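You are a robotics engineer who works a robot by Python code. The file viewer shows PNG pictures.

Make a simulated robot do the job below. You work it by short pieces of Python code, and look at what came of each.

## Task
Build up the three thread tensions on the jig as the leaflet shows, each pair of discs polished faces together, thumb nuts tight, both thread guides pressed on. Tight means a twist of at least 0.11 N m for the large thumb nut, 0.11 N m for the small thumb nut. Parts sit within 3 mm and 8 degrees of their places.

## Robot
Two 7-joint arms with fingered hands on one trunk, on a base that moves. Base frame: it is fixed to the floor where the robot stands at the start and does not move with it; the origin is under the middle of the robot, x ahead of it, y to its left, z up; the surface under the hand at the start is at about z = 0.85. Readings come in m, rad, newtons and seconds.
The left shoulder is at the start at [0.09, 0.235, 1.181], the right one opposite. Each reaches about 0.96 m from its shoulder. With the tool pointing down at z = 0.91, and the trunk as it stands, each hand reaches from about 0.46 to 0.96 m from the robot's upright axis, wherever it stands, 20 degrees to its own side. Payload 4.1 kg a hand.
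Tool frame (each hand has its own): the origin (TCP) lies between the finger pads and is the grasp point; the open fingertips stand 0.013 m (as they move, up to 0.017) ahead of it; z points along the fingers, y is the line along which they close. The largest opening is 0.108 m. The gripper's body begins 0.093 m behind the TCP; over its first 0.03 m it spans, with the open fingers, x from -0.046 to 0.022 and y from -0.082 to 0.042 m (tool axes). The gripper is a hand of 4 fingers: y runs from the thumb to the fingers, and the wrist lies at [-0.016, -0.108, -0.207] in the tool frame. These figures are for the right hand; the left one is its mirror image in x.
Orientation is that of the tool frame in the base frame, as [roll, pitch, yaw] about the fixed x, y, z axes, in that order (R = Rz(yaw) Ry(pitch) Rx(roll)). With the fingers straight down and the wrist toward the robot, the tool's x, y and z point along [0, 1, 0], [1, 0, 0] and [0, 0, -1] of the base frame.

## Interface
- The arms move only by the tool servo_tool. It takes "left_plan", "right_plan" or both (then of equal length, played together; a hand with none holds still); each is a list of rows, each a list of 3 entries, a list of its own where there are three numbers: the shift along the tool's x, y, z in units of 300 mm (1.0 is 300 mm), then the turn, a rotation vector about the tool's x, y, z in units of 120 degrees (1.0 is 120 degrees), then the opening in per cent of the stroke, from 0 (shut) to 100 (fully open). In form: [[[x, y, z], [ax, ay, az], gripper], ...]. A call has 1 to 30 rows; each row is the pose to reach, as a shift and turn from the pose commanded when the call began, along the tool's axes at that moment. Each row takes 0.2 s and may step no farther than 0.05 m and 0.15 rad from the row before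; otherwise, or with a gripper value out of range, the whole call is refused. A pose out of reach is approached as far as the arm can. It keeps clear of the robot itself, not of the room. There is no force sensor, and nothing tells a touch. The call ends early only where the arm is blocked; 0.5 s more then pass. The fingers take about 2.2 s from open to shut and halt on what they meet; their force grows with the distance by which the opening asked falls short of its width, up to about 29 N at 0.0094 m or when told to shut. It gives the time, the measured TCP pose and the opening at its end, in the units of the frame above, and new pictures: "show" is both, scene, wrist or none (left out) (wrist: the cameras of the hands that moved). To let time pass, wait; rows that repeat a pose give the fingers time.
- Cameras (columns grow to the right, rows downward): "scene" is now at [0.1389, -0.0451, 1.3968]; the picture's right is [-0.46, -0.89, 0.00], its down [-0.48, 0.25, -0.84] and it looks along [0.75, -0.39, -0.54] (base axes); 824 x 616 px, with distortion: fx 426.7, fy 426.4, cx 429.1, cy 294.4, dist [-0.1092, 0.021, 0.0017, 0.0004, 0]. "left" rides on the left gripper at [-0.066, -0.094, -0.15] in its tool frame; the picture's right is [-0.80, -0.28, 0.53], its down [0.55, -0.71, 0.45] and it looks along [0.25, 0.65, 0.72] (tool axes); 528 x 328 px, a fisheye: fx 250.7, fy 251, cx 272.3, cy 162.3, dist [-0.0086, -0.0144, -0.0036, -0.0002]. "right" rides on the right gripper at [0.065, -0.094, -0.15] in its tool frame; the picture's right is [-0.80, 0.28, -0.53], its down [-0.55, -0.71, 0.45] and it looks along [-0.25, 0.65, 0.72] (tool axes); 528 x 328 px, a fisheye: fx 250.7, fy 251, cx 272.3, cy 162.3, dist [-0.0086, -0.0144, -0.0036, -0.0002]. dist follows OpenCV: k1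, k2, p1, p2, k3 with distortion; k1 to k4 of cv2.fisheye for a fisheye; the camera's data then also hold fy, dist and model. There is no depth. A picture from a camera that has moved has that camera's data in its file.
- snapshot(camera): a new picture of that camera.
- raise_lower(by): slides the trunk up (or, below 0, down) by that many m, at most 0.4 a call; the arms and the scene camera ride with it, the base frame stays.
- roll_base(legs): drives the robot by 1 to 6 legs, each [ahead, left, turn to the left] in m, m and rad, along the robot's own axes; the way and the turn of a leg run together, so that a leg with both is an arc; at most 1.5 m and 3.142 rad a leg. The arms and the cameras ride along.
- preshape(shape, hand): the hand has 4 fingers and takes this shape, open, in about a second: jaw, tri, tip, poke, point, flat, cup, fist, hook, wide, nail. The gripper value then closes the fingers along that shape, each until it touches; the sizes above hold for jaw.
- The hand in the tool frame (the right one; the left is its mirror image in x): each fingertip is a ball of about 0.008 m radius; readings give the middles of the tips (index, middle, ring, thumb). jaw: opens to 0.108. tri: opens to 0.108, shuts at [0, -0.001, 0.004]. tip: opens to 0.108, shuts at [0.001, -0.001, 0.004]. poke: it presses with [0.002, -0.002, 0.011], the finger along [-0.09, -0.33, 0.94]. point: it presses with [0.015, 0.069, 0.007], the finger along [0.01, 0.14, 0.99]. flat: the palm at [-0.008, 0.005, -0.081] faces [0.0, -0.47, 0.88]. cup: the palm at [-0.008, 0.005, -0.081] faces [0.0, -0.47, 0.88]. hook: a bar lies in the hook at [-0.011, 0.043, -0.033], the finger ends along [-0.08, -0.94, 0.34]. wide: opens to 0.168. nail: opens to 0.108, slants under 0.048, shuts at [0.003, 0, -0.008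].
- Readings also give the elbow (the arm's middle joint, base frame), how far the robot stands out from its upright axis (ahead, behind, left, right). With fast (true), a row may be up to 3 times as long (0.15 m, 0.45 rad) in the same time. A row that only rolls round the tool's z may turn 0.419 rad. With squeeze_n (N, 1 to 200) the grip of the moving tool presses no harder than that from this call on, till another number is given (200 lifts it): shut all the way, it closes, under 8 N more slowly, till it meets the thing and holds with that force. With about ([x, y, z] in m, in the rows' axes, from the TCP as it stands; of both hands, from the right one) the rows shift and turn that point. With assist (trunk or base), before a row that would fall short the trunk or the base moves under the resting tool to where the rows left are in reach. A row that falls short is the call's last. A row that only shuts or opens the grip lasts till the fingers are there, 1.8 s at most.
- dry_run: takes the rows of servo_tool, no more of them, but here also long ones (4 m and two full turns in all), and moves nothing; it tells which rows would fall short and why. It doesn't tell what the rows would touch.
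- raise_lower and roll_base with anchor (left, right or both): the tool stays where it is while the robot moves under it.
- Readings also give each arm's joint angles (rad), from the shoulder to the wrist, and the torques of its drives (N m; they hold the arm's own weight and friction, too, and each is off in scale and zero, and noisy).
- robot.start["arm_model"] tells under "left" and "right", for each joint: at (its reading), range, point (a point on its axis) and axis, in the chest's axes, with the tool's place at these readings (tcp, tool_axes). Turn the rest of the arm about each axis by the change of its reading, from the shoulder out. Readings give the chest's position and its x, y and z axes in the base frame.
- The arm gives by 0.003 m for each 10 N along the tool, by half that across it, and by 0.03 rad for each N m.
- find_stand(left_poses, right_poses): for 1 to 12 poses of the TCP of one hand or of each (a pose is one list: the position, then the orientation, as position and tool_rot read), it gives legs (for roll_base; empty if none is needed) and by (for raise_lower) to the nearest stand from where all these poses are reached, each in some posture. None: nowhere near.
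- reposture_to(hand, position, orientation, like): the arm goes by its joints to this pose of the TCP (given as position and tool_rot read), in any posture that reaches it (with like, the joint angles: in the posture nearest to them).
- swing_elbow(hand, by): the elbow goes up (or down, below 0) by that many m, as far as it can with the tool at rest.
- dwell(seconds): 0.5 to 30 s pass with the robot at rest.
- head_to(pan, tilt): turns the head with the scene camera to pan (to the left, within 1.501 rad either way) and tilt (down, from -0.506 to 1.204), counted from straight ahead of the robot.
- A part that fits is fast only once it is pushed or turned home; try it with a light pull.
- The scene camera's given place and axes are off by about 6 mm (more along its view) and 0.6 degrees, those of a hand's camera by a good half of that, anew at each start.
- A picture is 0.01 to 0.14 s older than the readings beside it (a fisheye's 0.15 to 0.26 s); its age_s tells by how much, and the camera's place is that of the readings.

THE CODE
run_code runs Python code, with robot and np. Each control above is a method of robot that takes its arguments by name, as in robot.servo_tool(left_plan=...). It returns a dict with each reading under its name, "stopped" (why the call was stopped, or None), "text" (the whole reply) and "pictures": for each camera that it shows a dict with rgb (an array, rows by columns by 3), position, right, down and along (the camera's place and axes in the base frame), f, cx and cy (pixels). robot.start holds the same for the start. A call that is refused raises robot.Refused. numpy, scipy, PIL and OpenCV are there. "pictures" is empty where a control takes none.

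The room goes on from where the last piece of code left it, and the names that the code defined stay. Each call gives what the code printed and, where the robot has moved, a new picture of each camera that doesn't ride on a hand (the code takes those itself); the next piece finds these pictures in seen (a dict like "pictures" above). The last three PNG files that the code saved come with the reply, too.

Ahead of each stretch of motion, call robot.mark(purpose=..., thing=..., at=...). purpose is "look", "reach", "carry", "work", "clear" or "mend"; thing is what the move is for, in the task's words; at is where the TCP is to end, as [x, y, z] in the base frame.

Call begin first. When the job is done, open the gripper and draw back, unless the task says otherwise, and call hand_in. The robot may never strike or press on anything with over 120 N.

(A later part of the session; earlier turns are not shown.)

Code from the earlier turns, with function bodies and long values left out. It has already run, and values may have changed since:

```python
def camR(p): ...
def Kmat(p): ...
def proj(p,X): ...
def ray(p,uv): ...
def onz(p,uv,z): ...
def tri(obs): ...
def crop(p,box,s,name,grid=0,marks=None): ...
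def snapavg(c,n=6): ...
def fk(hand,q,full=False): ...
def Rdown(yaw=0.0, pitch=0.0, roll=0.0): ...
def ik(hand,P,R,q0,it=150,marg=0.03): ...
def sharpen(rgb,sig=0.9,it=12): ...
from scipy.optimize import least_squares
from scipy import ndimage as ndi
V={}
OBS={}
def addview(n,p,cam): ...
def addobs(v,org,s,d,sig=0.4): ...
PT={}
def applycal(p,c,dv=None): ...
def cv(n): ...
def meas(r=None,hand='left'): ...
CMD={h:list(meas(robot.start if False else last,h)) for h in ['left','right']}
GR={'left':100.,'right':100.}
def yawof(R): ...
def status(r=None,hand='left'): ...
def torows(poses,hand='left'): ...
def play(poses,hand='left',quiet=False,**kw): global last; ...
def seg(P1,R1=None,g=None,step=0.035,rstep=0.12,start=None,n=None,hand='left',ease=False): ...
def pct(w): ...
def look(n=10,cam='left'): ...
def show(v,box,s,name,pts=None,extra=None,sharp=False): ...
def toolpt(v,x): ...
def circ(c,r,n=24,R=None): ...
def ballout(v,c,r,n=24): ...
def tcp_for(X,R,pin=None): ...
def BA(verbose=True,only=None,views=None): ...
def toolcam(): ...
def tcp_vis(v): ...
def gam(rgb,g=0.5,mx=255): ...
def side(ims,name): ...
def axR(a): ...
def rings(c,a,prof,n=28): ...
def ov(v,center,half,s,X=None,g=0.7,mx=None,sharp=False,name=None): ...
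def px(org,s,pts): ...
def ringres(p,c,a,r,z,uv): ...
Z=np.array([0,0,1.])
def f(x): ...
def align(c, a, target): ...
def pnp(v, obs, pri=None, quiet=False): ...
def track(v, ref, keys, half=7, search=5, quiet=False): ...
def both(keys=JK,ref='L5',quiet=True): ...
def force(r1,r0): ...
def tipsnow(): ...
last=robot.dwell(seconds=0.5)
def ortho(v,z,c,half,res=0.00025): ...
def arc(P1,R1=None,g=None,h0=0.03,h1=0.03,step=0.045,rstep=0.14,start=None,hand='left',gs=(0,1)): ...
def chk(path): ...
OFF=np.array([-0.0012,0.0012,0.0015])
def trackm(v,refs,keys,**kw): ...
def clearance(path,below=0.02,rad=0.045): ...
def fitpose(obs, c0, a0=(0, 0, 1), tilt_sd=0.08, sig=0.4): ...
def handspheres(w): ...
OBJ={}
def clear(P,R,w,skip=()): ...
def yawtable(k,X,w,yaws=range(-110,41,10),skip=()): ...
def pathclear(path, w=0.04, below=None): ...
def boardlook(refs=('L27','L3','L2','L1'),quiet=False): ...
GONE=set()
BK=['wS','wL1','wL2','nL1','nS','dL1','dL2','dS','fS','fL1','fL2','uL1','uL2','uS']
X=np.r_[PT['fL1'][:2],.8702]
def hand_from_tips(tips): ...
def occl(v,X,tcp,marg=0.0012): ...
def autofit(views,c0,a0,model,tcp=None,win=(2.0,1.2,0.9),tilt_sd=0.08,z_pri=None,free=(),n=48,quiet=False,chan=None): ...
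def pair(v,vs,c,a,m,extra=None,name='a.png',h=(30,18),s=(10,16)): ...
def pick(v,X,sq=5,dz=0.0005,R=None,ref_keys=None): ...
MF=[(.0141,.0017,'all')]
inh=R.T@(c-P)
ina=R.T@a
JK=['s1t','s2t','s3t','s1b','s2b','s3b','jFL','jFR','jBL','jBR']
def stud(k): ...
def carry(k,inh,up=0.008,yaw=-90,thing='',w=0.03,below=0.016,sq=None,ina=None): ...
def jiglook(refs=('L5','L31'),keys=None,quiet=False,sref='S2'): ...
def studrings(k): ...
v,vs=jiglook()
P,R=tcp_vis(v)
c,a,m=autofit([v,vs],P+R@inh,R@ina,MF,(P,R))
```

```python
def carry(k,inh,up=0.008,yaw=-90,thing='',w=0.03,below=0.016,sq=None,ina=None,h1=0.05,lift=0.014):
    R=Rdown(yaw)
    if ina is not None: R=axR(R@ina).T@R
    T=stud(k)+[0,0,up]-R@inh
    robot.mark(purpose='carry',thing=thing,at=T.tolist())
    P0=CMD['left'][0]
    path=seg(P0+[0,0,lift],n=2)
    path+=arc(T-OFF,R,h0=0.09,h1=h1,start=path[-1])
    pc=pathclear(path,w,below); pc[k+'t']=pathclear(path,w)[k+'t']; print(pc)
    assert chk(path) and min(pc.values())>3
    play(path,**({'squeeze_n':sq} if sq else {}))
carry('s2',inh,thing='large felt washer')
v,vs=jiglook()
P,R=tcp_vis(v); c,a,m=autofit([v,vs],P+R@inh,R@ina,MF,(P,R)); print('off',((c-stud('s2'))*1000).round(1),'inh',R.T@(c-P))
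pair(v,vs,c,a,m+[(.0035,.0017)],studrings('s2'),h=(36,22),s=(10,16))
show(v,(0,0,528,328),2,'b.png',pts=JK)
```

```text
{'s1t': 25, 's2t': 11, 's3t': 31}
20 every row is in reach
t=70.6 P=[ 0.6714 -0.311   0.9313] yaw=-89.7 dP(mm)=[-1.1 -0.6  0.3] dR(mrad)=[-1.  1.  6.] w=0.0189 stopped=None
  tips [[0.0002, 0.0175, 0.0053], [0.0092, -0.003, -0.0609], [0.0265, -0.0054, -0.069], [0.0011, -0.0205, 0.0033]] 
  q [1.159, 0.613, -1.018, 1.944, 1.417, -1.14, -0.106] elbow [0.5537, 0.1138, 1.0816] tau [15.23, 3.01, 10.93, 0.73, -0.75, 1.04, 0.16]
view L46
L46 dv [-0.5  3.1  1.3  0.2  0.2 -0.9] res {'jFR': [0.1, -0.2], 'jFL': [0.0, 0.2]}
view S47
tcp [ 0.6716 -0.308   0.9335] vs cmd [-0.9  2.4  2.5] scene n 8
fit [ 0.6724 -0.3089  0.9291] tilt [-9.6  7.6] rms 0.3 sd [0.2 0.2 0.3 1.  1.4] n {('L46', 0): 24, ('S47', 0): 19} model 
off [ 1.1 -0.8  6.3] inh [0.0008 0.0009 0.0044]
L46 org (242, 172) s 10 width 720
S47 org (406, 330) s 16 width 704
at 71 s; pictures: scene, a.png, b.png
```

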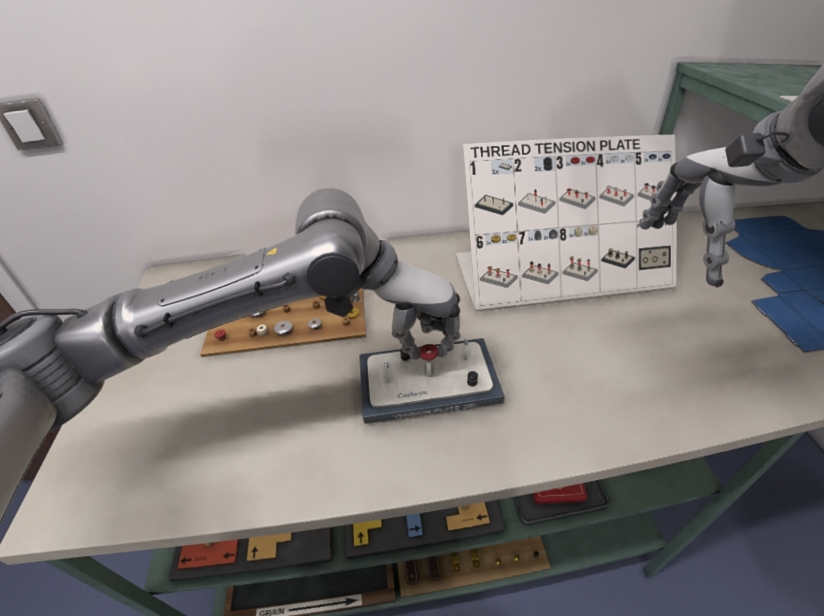

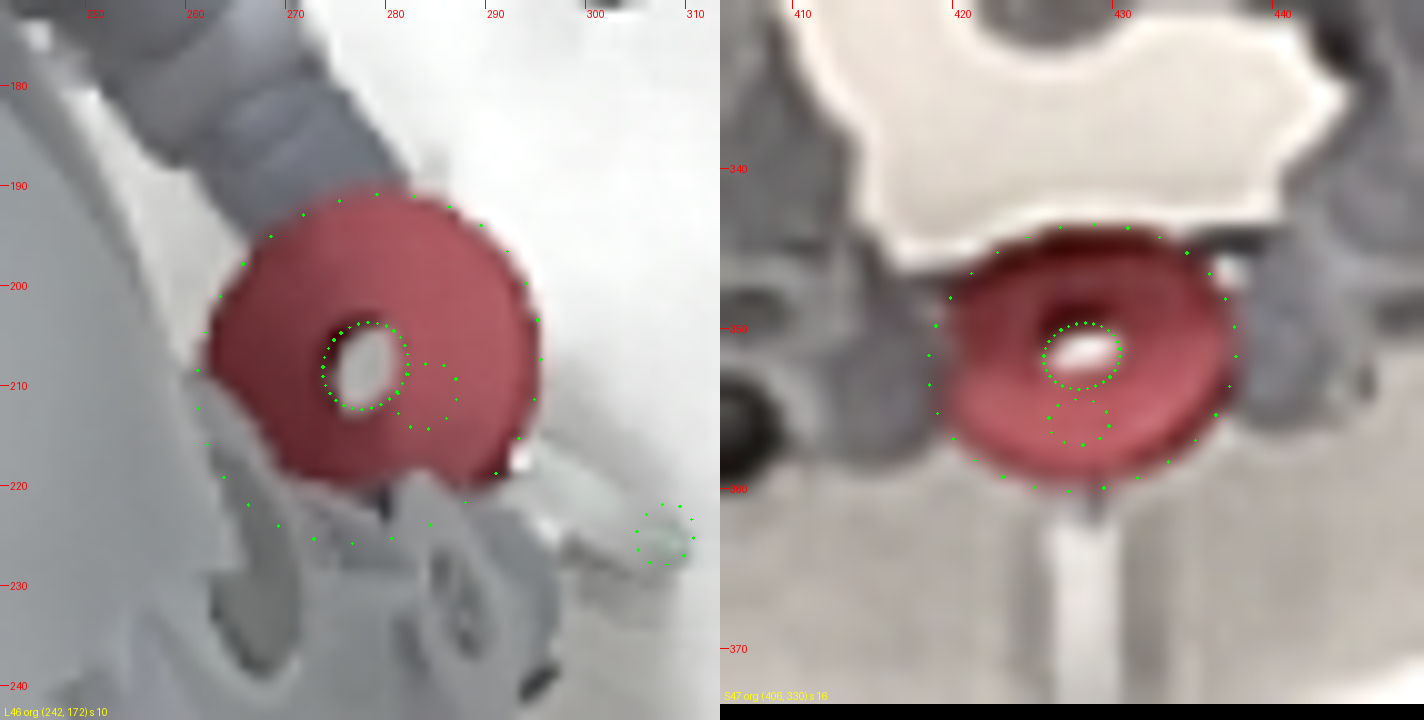

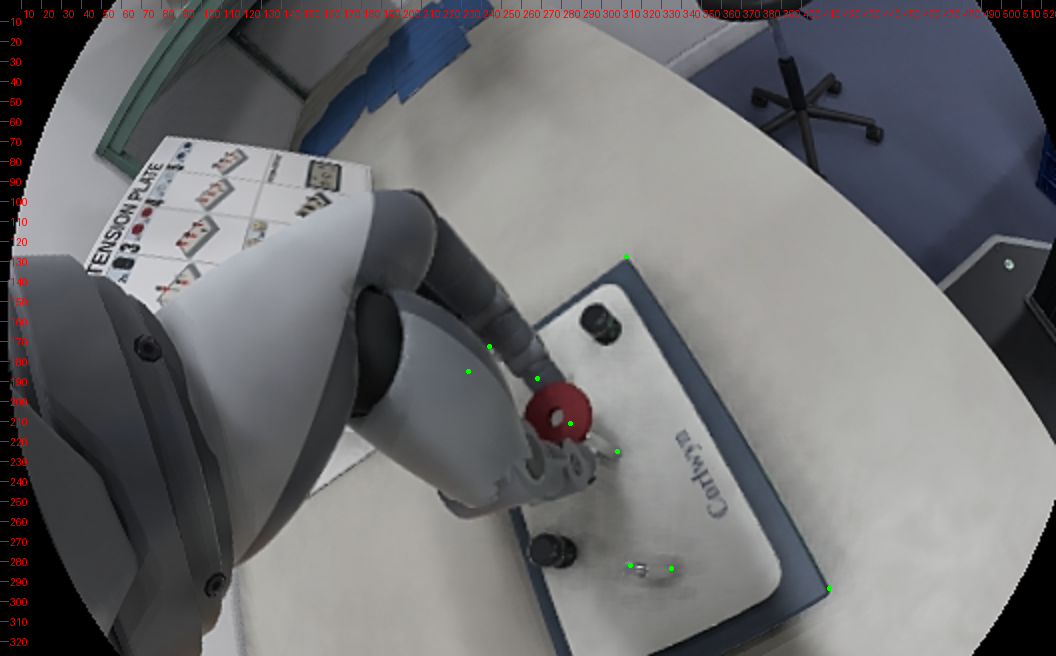

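```python
ZP=0.8775
lm={'tC':(383,181),'tw':(371,167),'tn':(362,153),'kFR':(320,91),'kFL':(416,212),'kBL':(322,276)}
for k,u in lm.items(): PT[k]=onz(cv('L5'),u,ZP)[0]; OBS[('L5',k)]=(np.array(u,float),0.25)
LK=list(lm)
for vv in ['L31','L46','L1','L2','L7','L15']:
    o=track(vv,'L5',LK+['jFL','jFR'],half=8,search=4)
    print(vv,{k:(u-proj(cv(vv),PT[k])[0]).round(1) for k,u in o.items()})
    for k,u in o.items():
        if vv in ('L31','L46','L1') and (vv,k) not in OBS: OBS[(vv,k)]=(u,0.35 if k[0]=='t' else 0.6)
for vv in ['S2','S6','S47']:
    o=track(vv,'L5',LK,half=5,search=3)
    print(vv,{k:(u-proj(cv(vv),PT[k])[0]).round(1) for k,u in o.items()})
side([ov('L46',(324,283),(22,12),16,np.array([PT['s1t'],PT['s1b']]),g=1.2),ov('L46',(303,222),12,16,np.array([PT['s2b']]),g=1.5)],'a.png')
red=lambda rgb: 250*(rgb[...,0]-rgb[...,1])/(rgb.sum(-1)+30)
MF=[(.0141,.00175,'far'),(.0141,-.00175,'near')]
cc,aa,m=autofit(['L41','S42'],[0.9325,-0.0048,0.871],Z,MF,tcp_vis('L41'),chan=red,free=[(0,0),(1,0),(1,1)],tilt_sd=.01)
```

```text
L31 {'tn': array([-0.3, -0.4]), 'kFR': array([-0. , -0.6]), 'jFR': array([ 0.2, -1.3])}
L46 {'tC': array([-0.5,  1.4]), 'tw': array([-0.5,  1.3]), 'tn': array([-0.5,  1.3]), 'kFR': array([-0.7,  0.3]), 'kFL': array([0.2, 0.7]), 'jFL': array([-0.1, -0.3]), 'jFR': array([-0. ,  0.2])}
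L1 {'tC': array([ 0.3, -0.2]), 'tw': array([ 0.3, -0.2]), 'tn': array([ 0.3, -0.2]), 'kFL': array([ 0.3, -0.1]), 'kBL': array([-0. , -0.4]), 'jFL': array([0.2, 0. ])}
L2 {'kBL': array([ 0.2, -1.3])}
L7 {'tC': array([ 0. , -0.2]), 'tw': array([ 0.1, -0. ]), 'tn': array([ 0.2, -0. ]), 'kFR': array([0.6, 0.5]), 'kFL': array([ 0. , -0.1]), 'kBL': array([ 0.5, -0.7]), 'jFL': array([-0.1,  0.2]), 'jFR': array([0.3, 0.3])}
L15 {'tC': array([ 0.2, -0.4]), 'tw': array([ 0.3, -0.4]), 'tn': array([ 0.2, -0.4]), 'kFR': array([0.5, 0.1]), 'kFL': array([ 0.2, -0.6]), 'kBL': array([ 0.3, -0.4]), 'jFL': array([ 0.3, -0.7]), 'jFR': array([0.2, 0.2])}
S2 {'tC': array([ 0.3, -0.4]), 'tw': array([ 0.4, -0.2]), 'tn': array([ 0.2, -0.3]), 'kFR': array([0.7, 0.2]), 'kFL': array([0.3, 0.3]), 'kBL': array([ 0.4, -0.3])}
S6 {'tC': array([ 0.2, -0.4]), 'tw': array([ 0.3, -0.3]), 'tn': array([ 0.2, -0.3]), 'kFR': array([0.6, 0.2]), 'kFL': array([0.1, 0.2]), 'kBL': array([ 0.2, -0.3])}
S47 {'tC': array([ 0.2, -0.7]), 'tw': array([ 0.2, -0.6]), 'tn': array([ 0. , -0.6]), 'kFR': array([0.6, 0.3]), 'kFL': array([0.4, 0.3]), 'kBL': array([ 0.3, -0.5])}
L46 org (302, 271) s 16 width 704
L46 org (291, 210) s 16 width 384
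fit [ 0.9324 -0.0049  0.8712] tilt [-0.1  0.1] rms 0.22 sd [0.2 0.1 0.4 0.6 0.5] n {('L41', 0): 24, ('L41', 1): 17, ('S42', 0): 15, ('S42', 1): 12} model [[13.8, 1.8], [14.0, -1.7]]
at 71 s; pictures: a.png
```

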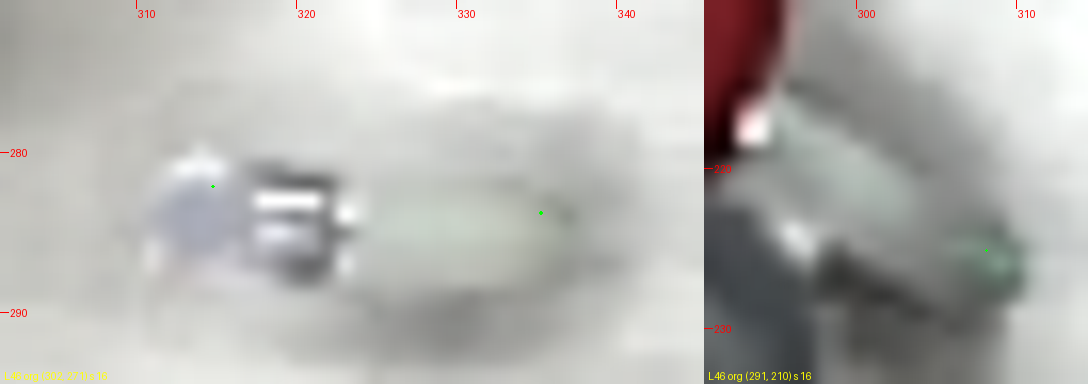

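```python
addobs('L46',(302,271),16,dict(s1t=(197,217)),0.3); addobs('L46',(302,271),16,dict(s1b=(520,230)),0.6); addobs('L46',(291,210),16,dict(s2b=(276,268)),0.6)
for key in list(OBS):
    if key[1] in('jFL','jFR','jBL','jBR'): OBS[key]=(OBS[key][0],1.3)
OBS.pop(('S32','s1b'),None)
for vv in ['S2','S6','S47','S32']:
    for k,u in track(vv,'L5',LK,half=5,search=3).items(): OBS[(vv,k)]=(u,0.3 if k[0]=='t' else 0.5)
for k,u in track('S47','S6',['s1t','s1b','s3t'],5,3).items(): OBS[('S47',k)]=(u,0.3)
BA(only=['s1t','s2t','s3t','s1b','s2b','s3b','tC','tn','kFR','kFL'],views=['L5','L31','L46','S47','S32'])
MF=[(.0139,.00175,'far'),(.0139,-.00175,'near')]
v,vs='L46','S47'
P,R=tcp_vis(v); c,a,m=autofit([v,vs],c,Z,MF,(P,R),chan=red); print('off',((c-stud('s2'))*1000).round(1),'inh',R.T@(c-P),(P-CMD['left'][0])*1000)
pair(v,vs,c,a,m+[(.0035,.0017),(.0035,-.0017)],studrings('s2'),h=(36,22),s=(10,16))
```

```text
L31 rms 0.22 dv [-0.1 -0.4 -0.4 -1.1 -0.3  0.3] []
L46 rms 0.38 dv [-0.6  1.   0.   1.   0.8 -0.1] [('jFL', array([0.1, 1.1]))]
L5 rms 0.25 dv [ 0.6 -0.2  0.5 -0.  -0.4  0.1] []
S32 rms 0.13 dv [-0.   0.   0.  -0.1 -0.   0.3] []
S47 rms 0.31 dv [ 0.   0.  -0.  -0.  -0.1 -0.2] [('s1b', array([ 0.9, -0.7]))]
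scene [ 2.1 -3.6 -8.9  1.6 -5.8 14.5] +- [1.9 2.1 1.9 3.  2.8 2.4]
left [-2.2  1.1 -3.6 -6.6 -2.   0.9] +- [0.6 0.7 1.  2.7 2.1 2.1]
kFL [ 0.63   -0.2243  0.8771] [0.6 0.6 1.5]
kFR [ 0.6364 -0.3984  0.8769] [0.8 1.  1.5]
s1b [ 0.6693 -0.2462  0.8776] [0.7 0.6 1.5]
s1t [ 0.6693 -0.2465  0.922 ] [0.6 0.6 1.4]
s2b [ 0.6714 -0.3082  0.8779] [0.7 0.7 1.5]
s2t [ 0.6715 -0.3085  0.9225] [0.7 0.7 1.4]
s3b [ 0.6975 -0.37    0.8783] [0.9 0.9 1.6]
s3t [ 0.6973 -0.3692  0.9219] [0.9 0.9 1.4]
tC [ 0.6392 -0.262   0.8785] [0.6 0.6 1.4]
tn [ 0.6406 -0.2962  0.8782] [0.6 0.7 1.4]
fit [ 0.6713 -0.3087  0.9318] tilt [4.4 4.4] rms 0.29 sd [0.1 0.2 0.2 0.8 0.9] n {('L46', 0): 16, ('L46', 1): 15, ('S47', 0): 10, ('S47', 1): 12} model 
off [-0.1 -0.3  9. ] inh [-0.0002 -0.0012  0.0003] [-0.9671  0.481   1.0551]
L46 org (241, 172) s 10 width 720
S47 org (406, 329) s 16 width 704
at 71 s; pictures: a.png
```

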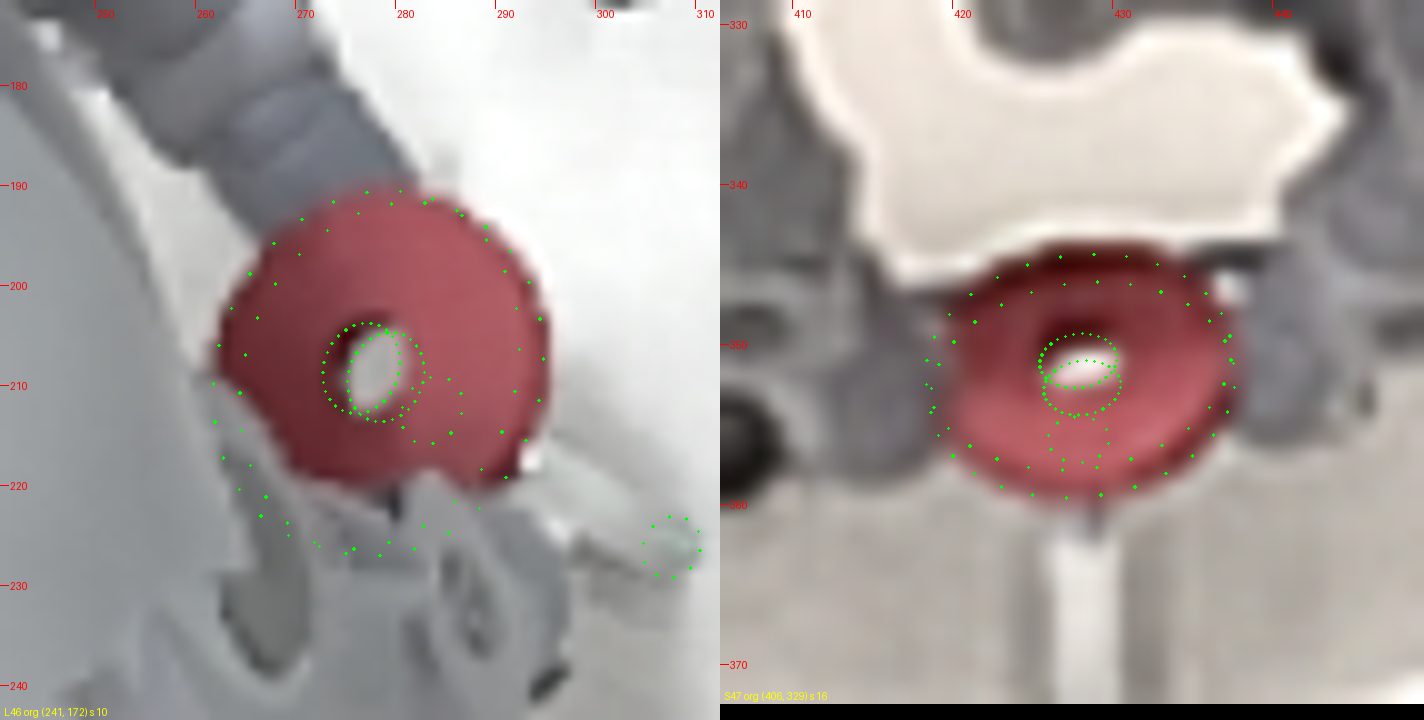

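```python
JK=LK+['s1t','s2t','s3t']
def thread(c,k,depth,a=None,step=0.0035,first=0.004):
    # centre the held point c over stud k, then lower it to depth under the stud's tip
    S=stud(k); P,R=CMD['left']
    if a is None: a=Z
    z0=max(c[2]-0.003,S[2]+first) if c[2]>S[2]+first else c[2]
    P1,R1=align(c,a,np.r_[S[:2],z0])
    dz=z0-(S[2]-depth); n=int(np.ceil(dz/step))
    return [(P1,R1,GR['left'])]+[(P1-[0,0,dz*(i+1)/n],R1,GR['left']) for i in range(n)]
inh=R.T@(c-P); ina=R.T@a
robot.mark(purpose='carry',thing='large felt washer',at=[0.672,-0.309,0.89])
play(thread(c,'s2',0.006))
v,vs=jiglook(refs=('L46',),sref='S47')
P,R=tcp_vis(v); c,a,m=autofit([v,vs],P+R@inh,R@ina,MF,(P,R),chan=red); print('off',((c-stud('s2'))*1000).round(1),'inh',R.T@(c-P))
pair(v,vs,c,a,m,studrings('s2'),h=(28,18),s=(10,15))
```

```text
t=72.1 P=[ 0.6715 -0.3101  0.9163] yaw=-89.7 dP(mm)=[-1.1  0.   0.3] dR(mrad)=[-1.  1.  6.] w=0.0189 stopped=None
  tips [[0.0002, 0.0175, 0.0053], [0.0092, -0.003, -0.0609], [0.0265, -0.0054, -0.069], [0.0011, -0.0205, 0.0033]] 
  q [1.138, 0.607, -1.031, 1.939, 1.395, -1.124, -0.117] elbow [0.5494, 0.1137, 1.0713] tau [14.97, 2.41, 10.95, 2.81, -0.64, 0.99, 0.17]
view L48
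L48 dv [ 1.2  1.  -0.5  1.6 -0.3  0.9] res {'tC': [0.1, 0.0], 'tw': [0.1, 0.0], 'tn': [0.0, 0.1], 'kFR': [-0.1, 0.2], 'kFL': [0.1, -0.0], 's1t': [-0.3, -0.1]}
view S49
tcp [ 0.6716 -0.3097  0.9185] vs cmd [-1.   0.4  2.5] scene n 8
fit [ 0.6718 -0.3093  0.9169] tilt [5.4 6.6] rms 0.31 sd [0.2 0.2 0.3 0.8 0.9] n {('L48', 0): 15, ('L48', 1): 16, ('S49', 0): 10, ('S49', 1): 11} model 
off [ 0.3 -0.8 -5.9] inh [ 0.0002 -0.0005  0.0017]
L48 org (250, 180) s 10 width 560
S49 org (410, 340) s 15 width 540
at 72 s; pictures: scene, a.png
```

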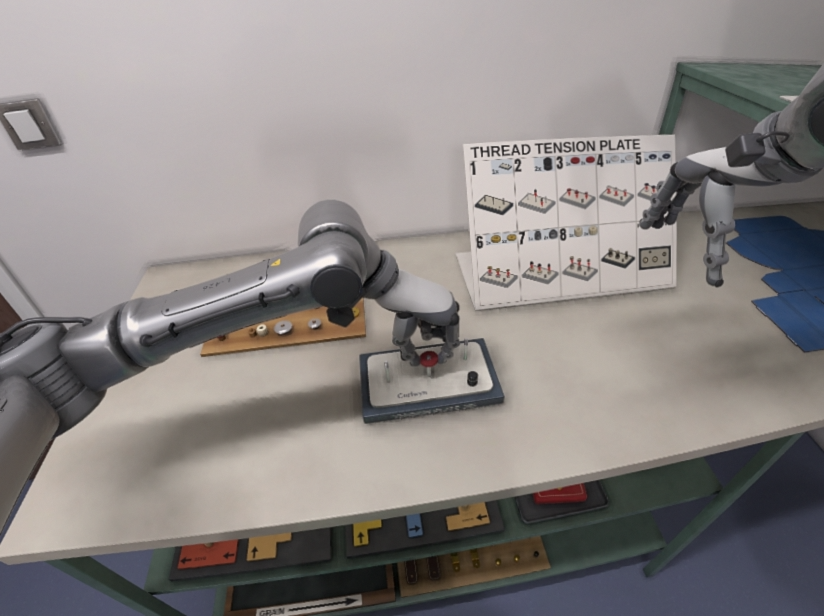

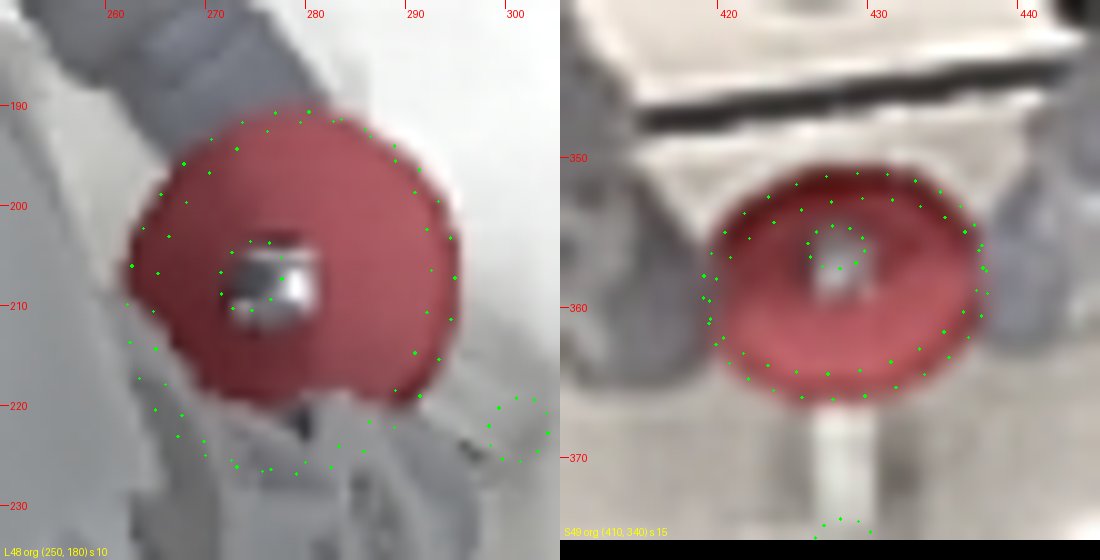

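```python
def lower_release(v,ztcp,w,dxy=(0,0)):
    Pv,_=tcp_vis(v); P,R=CMD['left']; T=P+[dxy[0],dxy[1],ztcp-Pv[2]]
    play(seg(T,step=0.009,ease=True)+[(T,R,pct(w))])
lower_release(v,0.8925,0.040,(0,0.0005))
v,vs=jiglook(refs=('L48',),sref='S47')
seat=np.r_[stud('s2')[:2],ZP+.002]
c,a,m=autofit([v,vs],seat,Z,MF,tcp_vis(v),chan=red,win=(4,2,1)); print('off',((c-seat)*1000).round(1))
pair(v,vs,c,a,m,studrings('s2'),h=(28,18),s=(10,15))
```

```text
t=74.1 P=[ 0.6726 -0.3103  0.8892] yaw=-89.7 dP(mm)=[-0.  -0.7 -0.8] dR(mrad)=[-1.  1.  6.] w=0.0395 stopped=None
  tips [[-0.001, 0.0283, 0.0043], [0.0088, -0.0045, -0.052], [0.0276, -0.0077, -0.0602], [0.0028, -0.0276, 0.0038]] 
  q [1.101, 0.595, -1.058, 1.922, 1.358, -1.1, -0.14] elbow [0.5442, 0.1103, 1.0584] tau [15.07, 2.77, 11.06, 2.64, -0.56, 0.98, 0.08]
view L50
L50 dv [-0.6  1.   0.1  0.3 -0.6  0.2] res {'tC': [-0.0, -0.0], 'tw': [0.1, 0.2], 'tn': [0.1, 0.3], 'kFR': [0.1, 0.3], 'kFL': [-0.0, -0.4], 's3t': [-3.7, -3.2]}
view S51
tcp [ 0.6714 -0.3092  0.8922] vs cmd [-1.2  0.4  2.2] scene n 8
fit [ 0.672  -0.3093  0.8794] tilt [ 4.7 -2.1] rms 0.36 sd [0.2 0.2 0.4 0.8 0.8] n {('L50', 0): 22, ('L50', 1): 20, ('S51', 0): 14, ('S51', 1): 14} model 
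off [ 0.5 -0.8 -0.1]
L50 org (256, 184) s 10 width 560
S51 org (410, 356) s 15 width 540
at 74 s; pictures: scene, a.png
```

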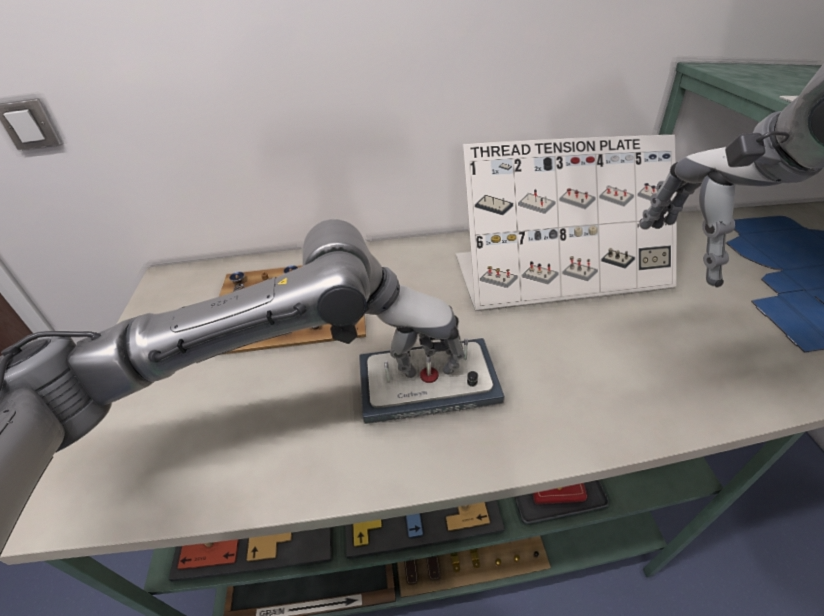

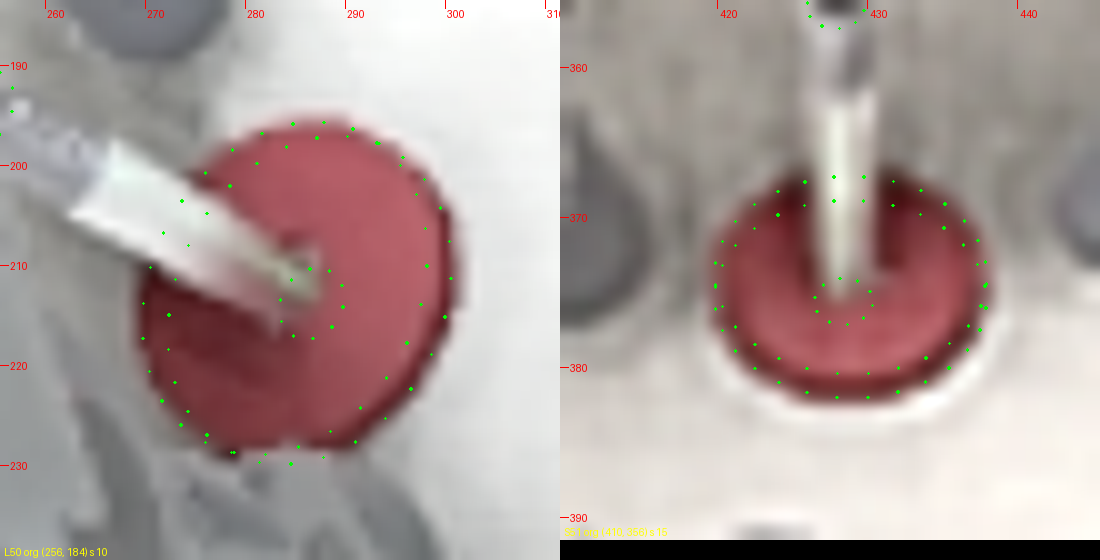

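```python
def goto_part(X,yaw,w,thing,prev,R=None,hover=0.02,rise=None,wclear=0.04):
    P=CMD['left'][0]; R=Rdown(yaw) if R is None else R
    robot.mark(purpose='reach',thing=thing,at=tcp_for(X,R).tolist())
    zr=max(P[2]+0.005,0.925) if rise is None else rise
    path=seg([P[0],P[1],zr],step=0.018)
    path+=arc(tcp_for(X,R)-OFF+[0,0,hover],R,pct(w),h0=0.07,h1=0.08,start=path[-1])
    pc=pathclear(path,wclear); print(pc)
    assert chk(path) and min(pc.values())>2
    play(path)
X=np.r_[PT['fL2'][:2],.8712]
goto_part(X,-35,.042,'large felt washer','s2')
v,vs=boardlook(refs=('L41','L27','L2'),quiet=True)
c,a,m=autofit([v,vs],X,Z,MF,tcp_vis(v),chan=red,z_pri=(.8712,.0005),tilt_sd=.03); print('vs map',((c-X)*1000).round(1))
pair(v,vs,c,a,m,h=(28,18),s=(10,15))
show(v,(0,0,528,328),3,'b.png',pts=[])
```

```text
{'s1t': 8, 's2t': 11, 's3t': 20}
19 every row is in reach
t=78.4 P=[ 0.9937 -0.1158  0.8942] yaw=-35.0 dP(mm)=[-0.7  1.1  0.5] dR(mrad)=[-3.  6.  0.] w=0.0418 stopped=None
  tips [[0.0, 0.0293, 0.0041], [0.0081, -0.0036, -0.0512], [0.0276, -0.0077, -0.0602], [0.0016, -0.0292, 0.0037]] 
  q [1.281, 0.471, -0.965, 0.827, 1.295, -0.956, -0.087] elbow [0.5779, 0.0499, 1.1052] tau [20.01, 5.63, 6.9, 2.35, -0.51, 1.03, 0.16]
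view L52
view S53
tcp [ 0.9936 -0.1159  0.8938] vs cmd [-0.8  1.   0.1]
fit [ 0.9925 -0.1148  0.8703] tilt [0.5 0.1] rms 0.28 sd [0.3 0.1 0.4 0.7 1. ] n {('L52', 0): 26, ('L52', 1): 17, ('S53', 0): 12, ('S53', 1): 13} model 
vs map [-0.2  0.1 -0.9]
L52 org (263, 189) s 10 width 560
S53 org (299, 248) s 15 width 540
at 78 s; pictures: scene, a.png, b.png
```

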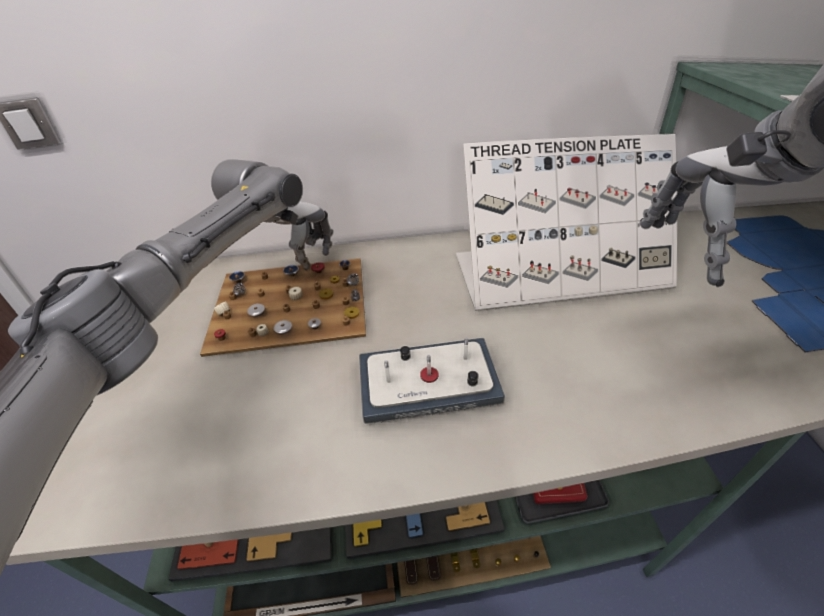

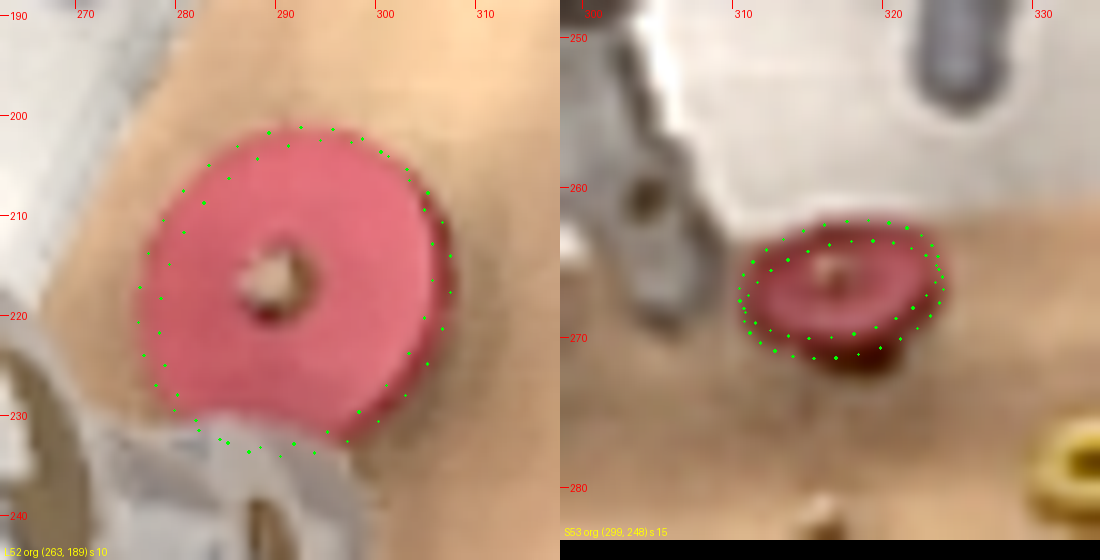

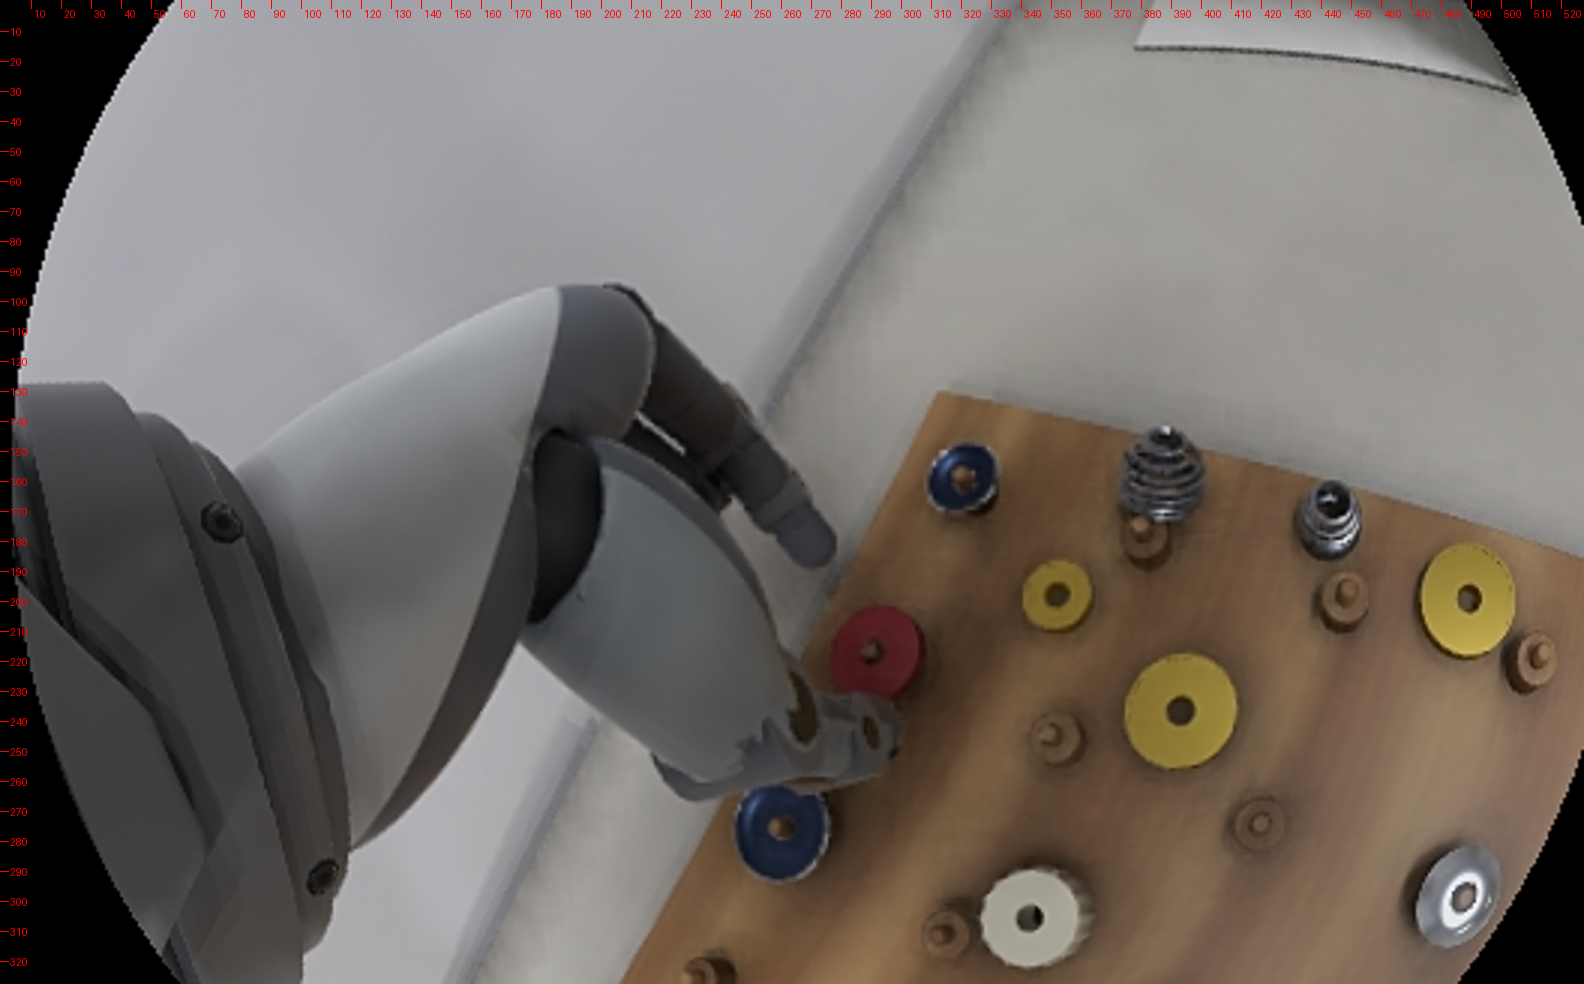

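```python
def grab(key,v,c,model,chan=None,sq=5,dz=0.0008,R=None,off=(0,0,0),**kw):
    GONE.add(key); OBJ.pop(key,None)
    v,vs=pick(v,c+np.array(off),sq=sq,dz=dz,R=R)
    c2,a,m=autofit([v,vs],c,Z,model,tcp_vis(v),chan=chan,**kw); P,R=tcp_vis(v); inh=R.T@(c2-P); ina=R.T@a; print('in hand',(inh*1000).round(1),ina)
    pair(v,vs,c2,a,m,h=(24,15),s=(10,16),name='a.png')
    return inh,ina
def hoverfit(k,inh,ina,model,refs,chan=None,name='b.png',sref='S47',extra=(),**kw):
    v,vs=jiglook(refs=refs,sref=sref,quiet=True)
    P,R=tcp_vis(v); c,a,m=autofit([v,vs],P+R@inh,R@ina,model,(P,R),chan=chan,**kw); print('off',((c-stud(k))*1000).round(1),'inh',(R.T@(c-P)*1000).round(1))
    pair(v,vs,c,a,m+list(extra),studrings(k),h=(36,22),s=(10,16),name=name)
    return v,vs,c,a,R.T@(c-P),R.T@a
inh,ina=grab('fL2',v,c,MF,red)
assert np.linalg.norm(inh-[0,-.001,.003])<0.004 and last['left_grip_width']>0.015
carry('s1',inh,thing='large felt washer')
v,vs,c,a,inh,ina=hoverfit('s1',inh,ina,MF,('L5','L46'),red,extra=[(.0035,.0017),(.0035,-.0017)])
show(v,(0,0,528,328),3,'c.png',pts=JK)
```

```text
t=80.8 P=[ 0.9938 -0.1156  0.8746] yaw=-35.0 dP(mm)=[ 0.1  1.1 -0.4] dR(mrad)=[-4.  5.  0.] w=0.0235 stopped=None
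  tips [[-0.0009, 0.0173, 0.0036], [0.0092, -0.0046, -0.053], [0.0272, -0.0089, -0.0615], [0.0011, -0.0221, 0.0028]] 
  q [1.264, 0.452, -0.965, 0.798, 1.292, -0.932, -0.108] elbow [0.5783, 0.0424, 1.0974] tau [19.33, 5.5, 5.69, 3.1, -0.61, 1.02, 0.16]
view L54
view S55
tcp [ 0.9936 -0.1158  0.8759] vs cmd [-0.1  0.9  0.8] n 7 target in tool [ 0.2 -1.4  5.5]
fit [ 0.9936 -0.1158  0.8696] tilt [-0.4  3.9] rms 0.3 sd [0.5 0.1 0.6 1.  1.8] n {('L54', 0): 10, ('L54', 1): 14, ('S55', 0): 8, ('S55', 1): 9} model 
in hand [0.1 0.1 6.3] [ 0.0477 -0.0454 -0.9978]
L54 org (257, 185) s 10 width 480
S55 org (302, 251) s 16 width 480
{'s1t': 13, 's2t': 27, 's3t': 86}
18 every row is in reach
t=84.9 P=[ 0.6682 -0.2479  0.9365] yaw=-90.0 dP(mm)=[-2.2 -0.4  0.9] dR(mrad)=[-1. -1. -0.] w=0.021 stopped=None
  tips [[-0.0009, 0.0173, 0.0036], [0.0088, -0.0039, -0.0609], [0.0274, -0.0042, -0.0691], [0.001, -0.0201, 0.0029]] 
  q [1.103, 0.75, -0.96, 2.026, 1.492, -1.154, -0.182] elbow [0.53, 0.1656, 1.0852] tau [14.53, 2.57, 10.79, 1.27, -0.49, 0.93, 0.16]
view L56
view S57
tcp [ 0.6691 -0.2476  0.9375] vs cmd [-1.3 -0.1  1.9] scene n 6
fit [ 0.6691 -0.2473  0.9317] tilt [4.4 1.2] rms 0.27 sd [0.2 0.2 0.3 0.8 1.1] n {('L56', 0): 10, ('L56', 1): 15, ('S57', 0): 9, ('S57', 1): 10} model 
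off [-0.2 -0.8  8.9] inh [-0.  -0.4  5.9]
L56 org (245, 174) s 10 width 720
S57 org (363, 335) s 16 width 704
at 85 s; pictures: scene, a.png, b.png, c.png
```

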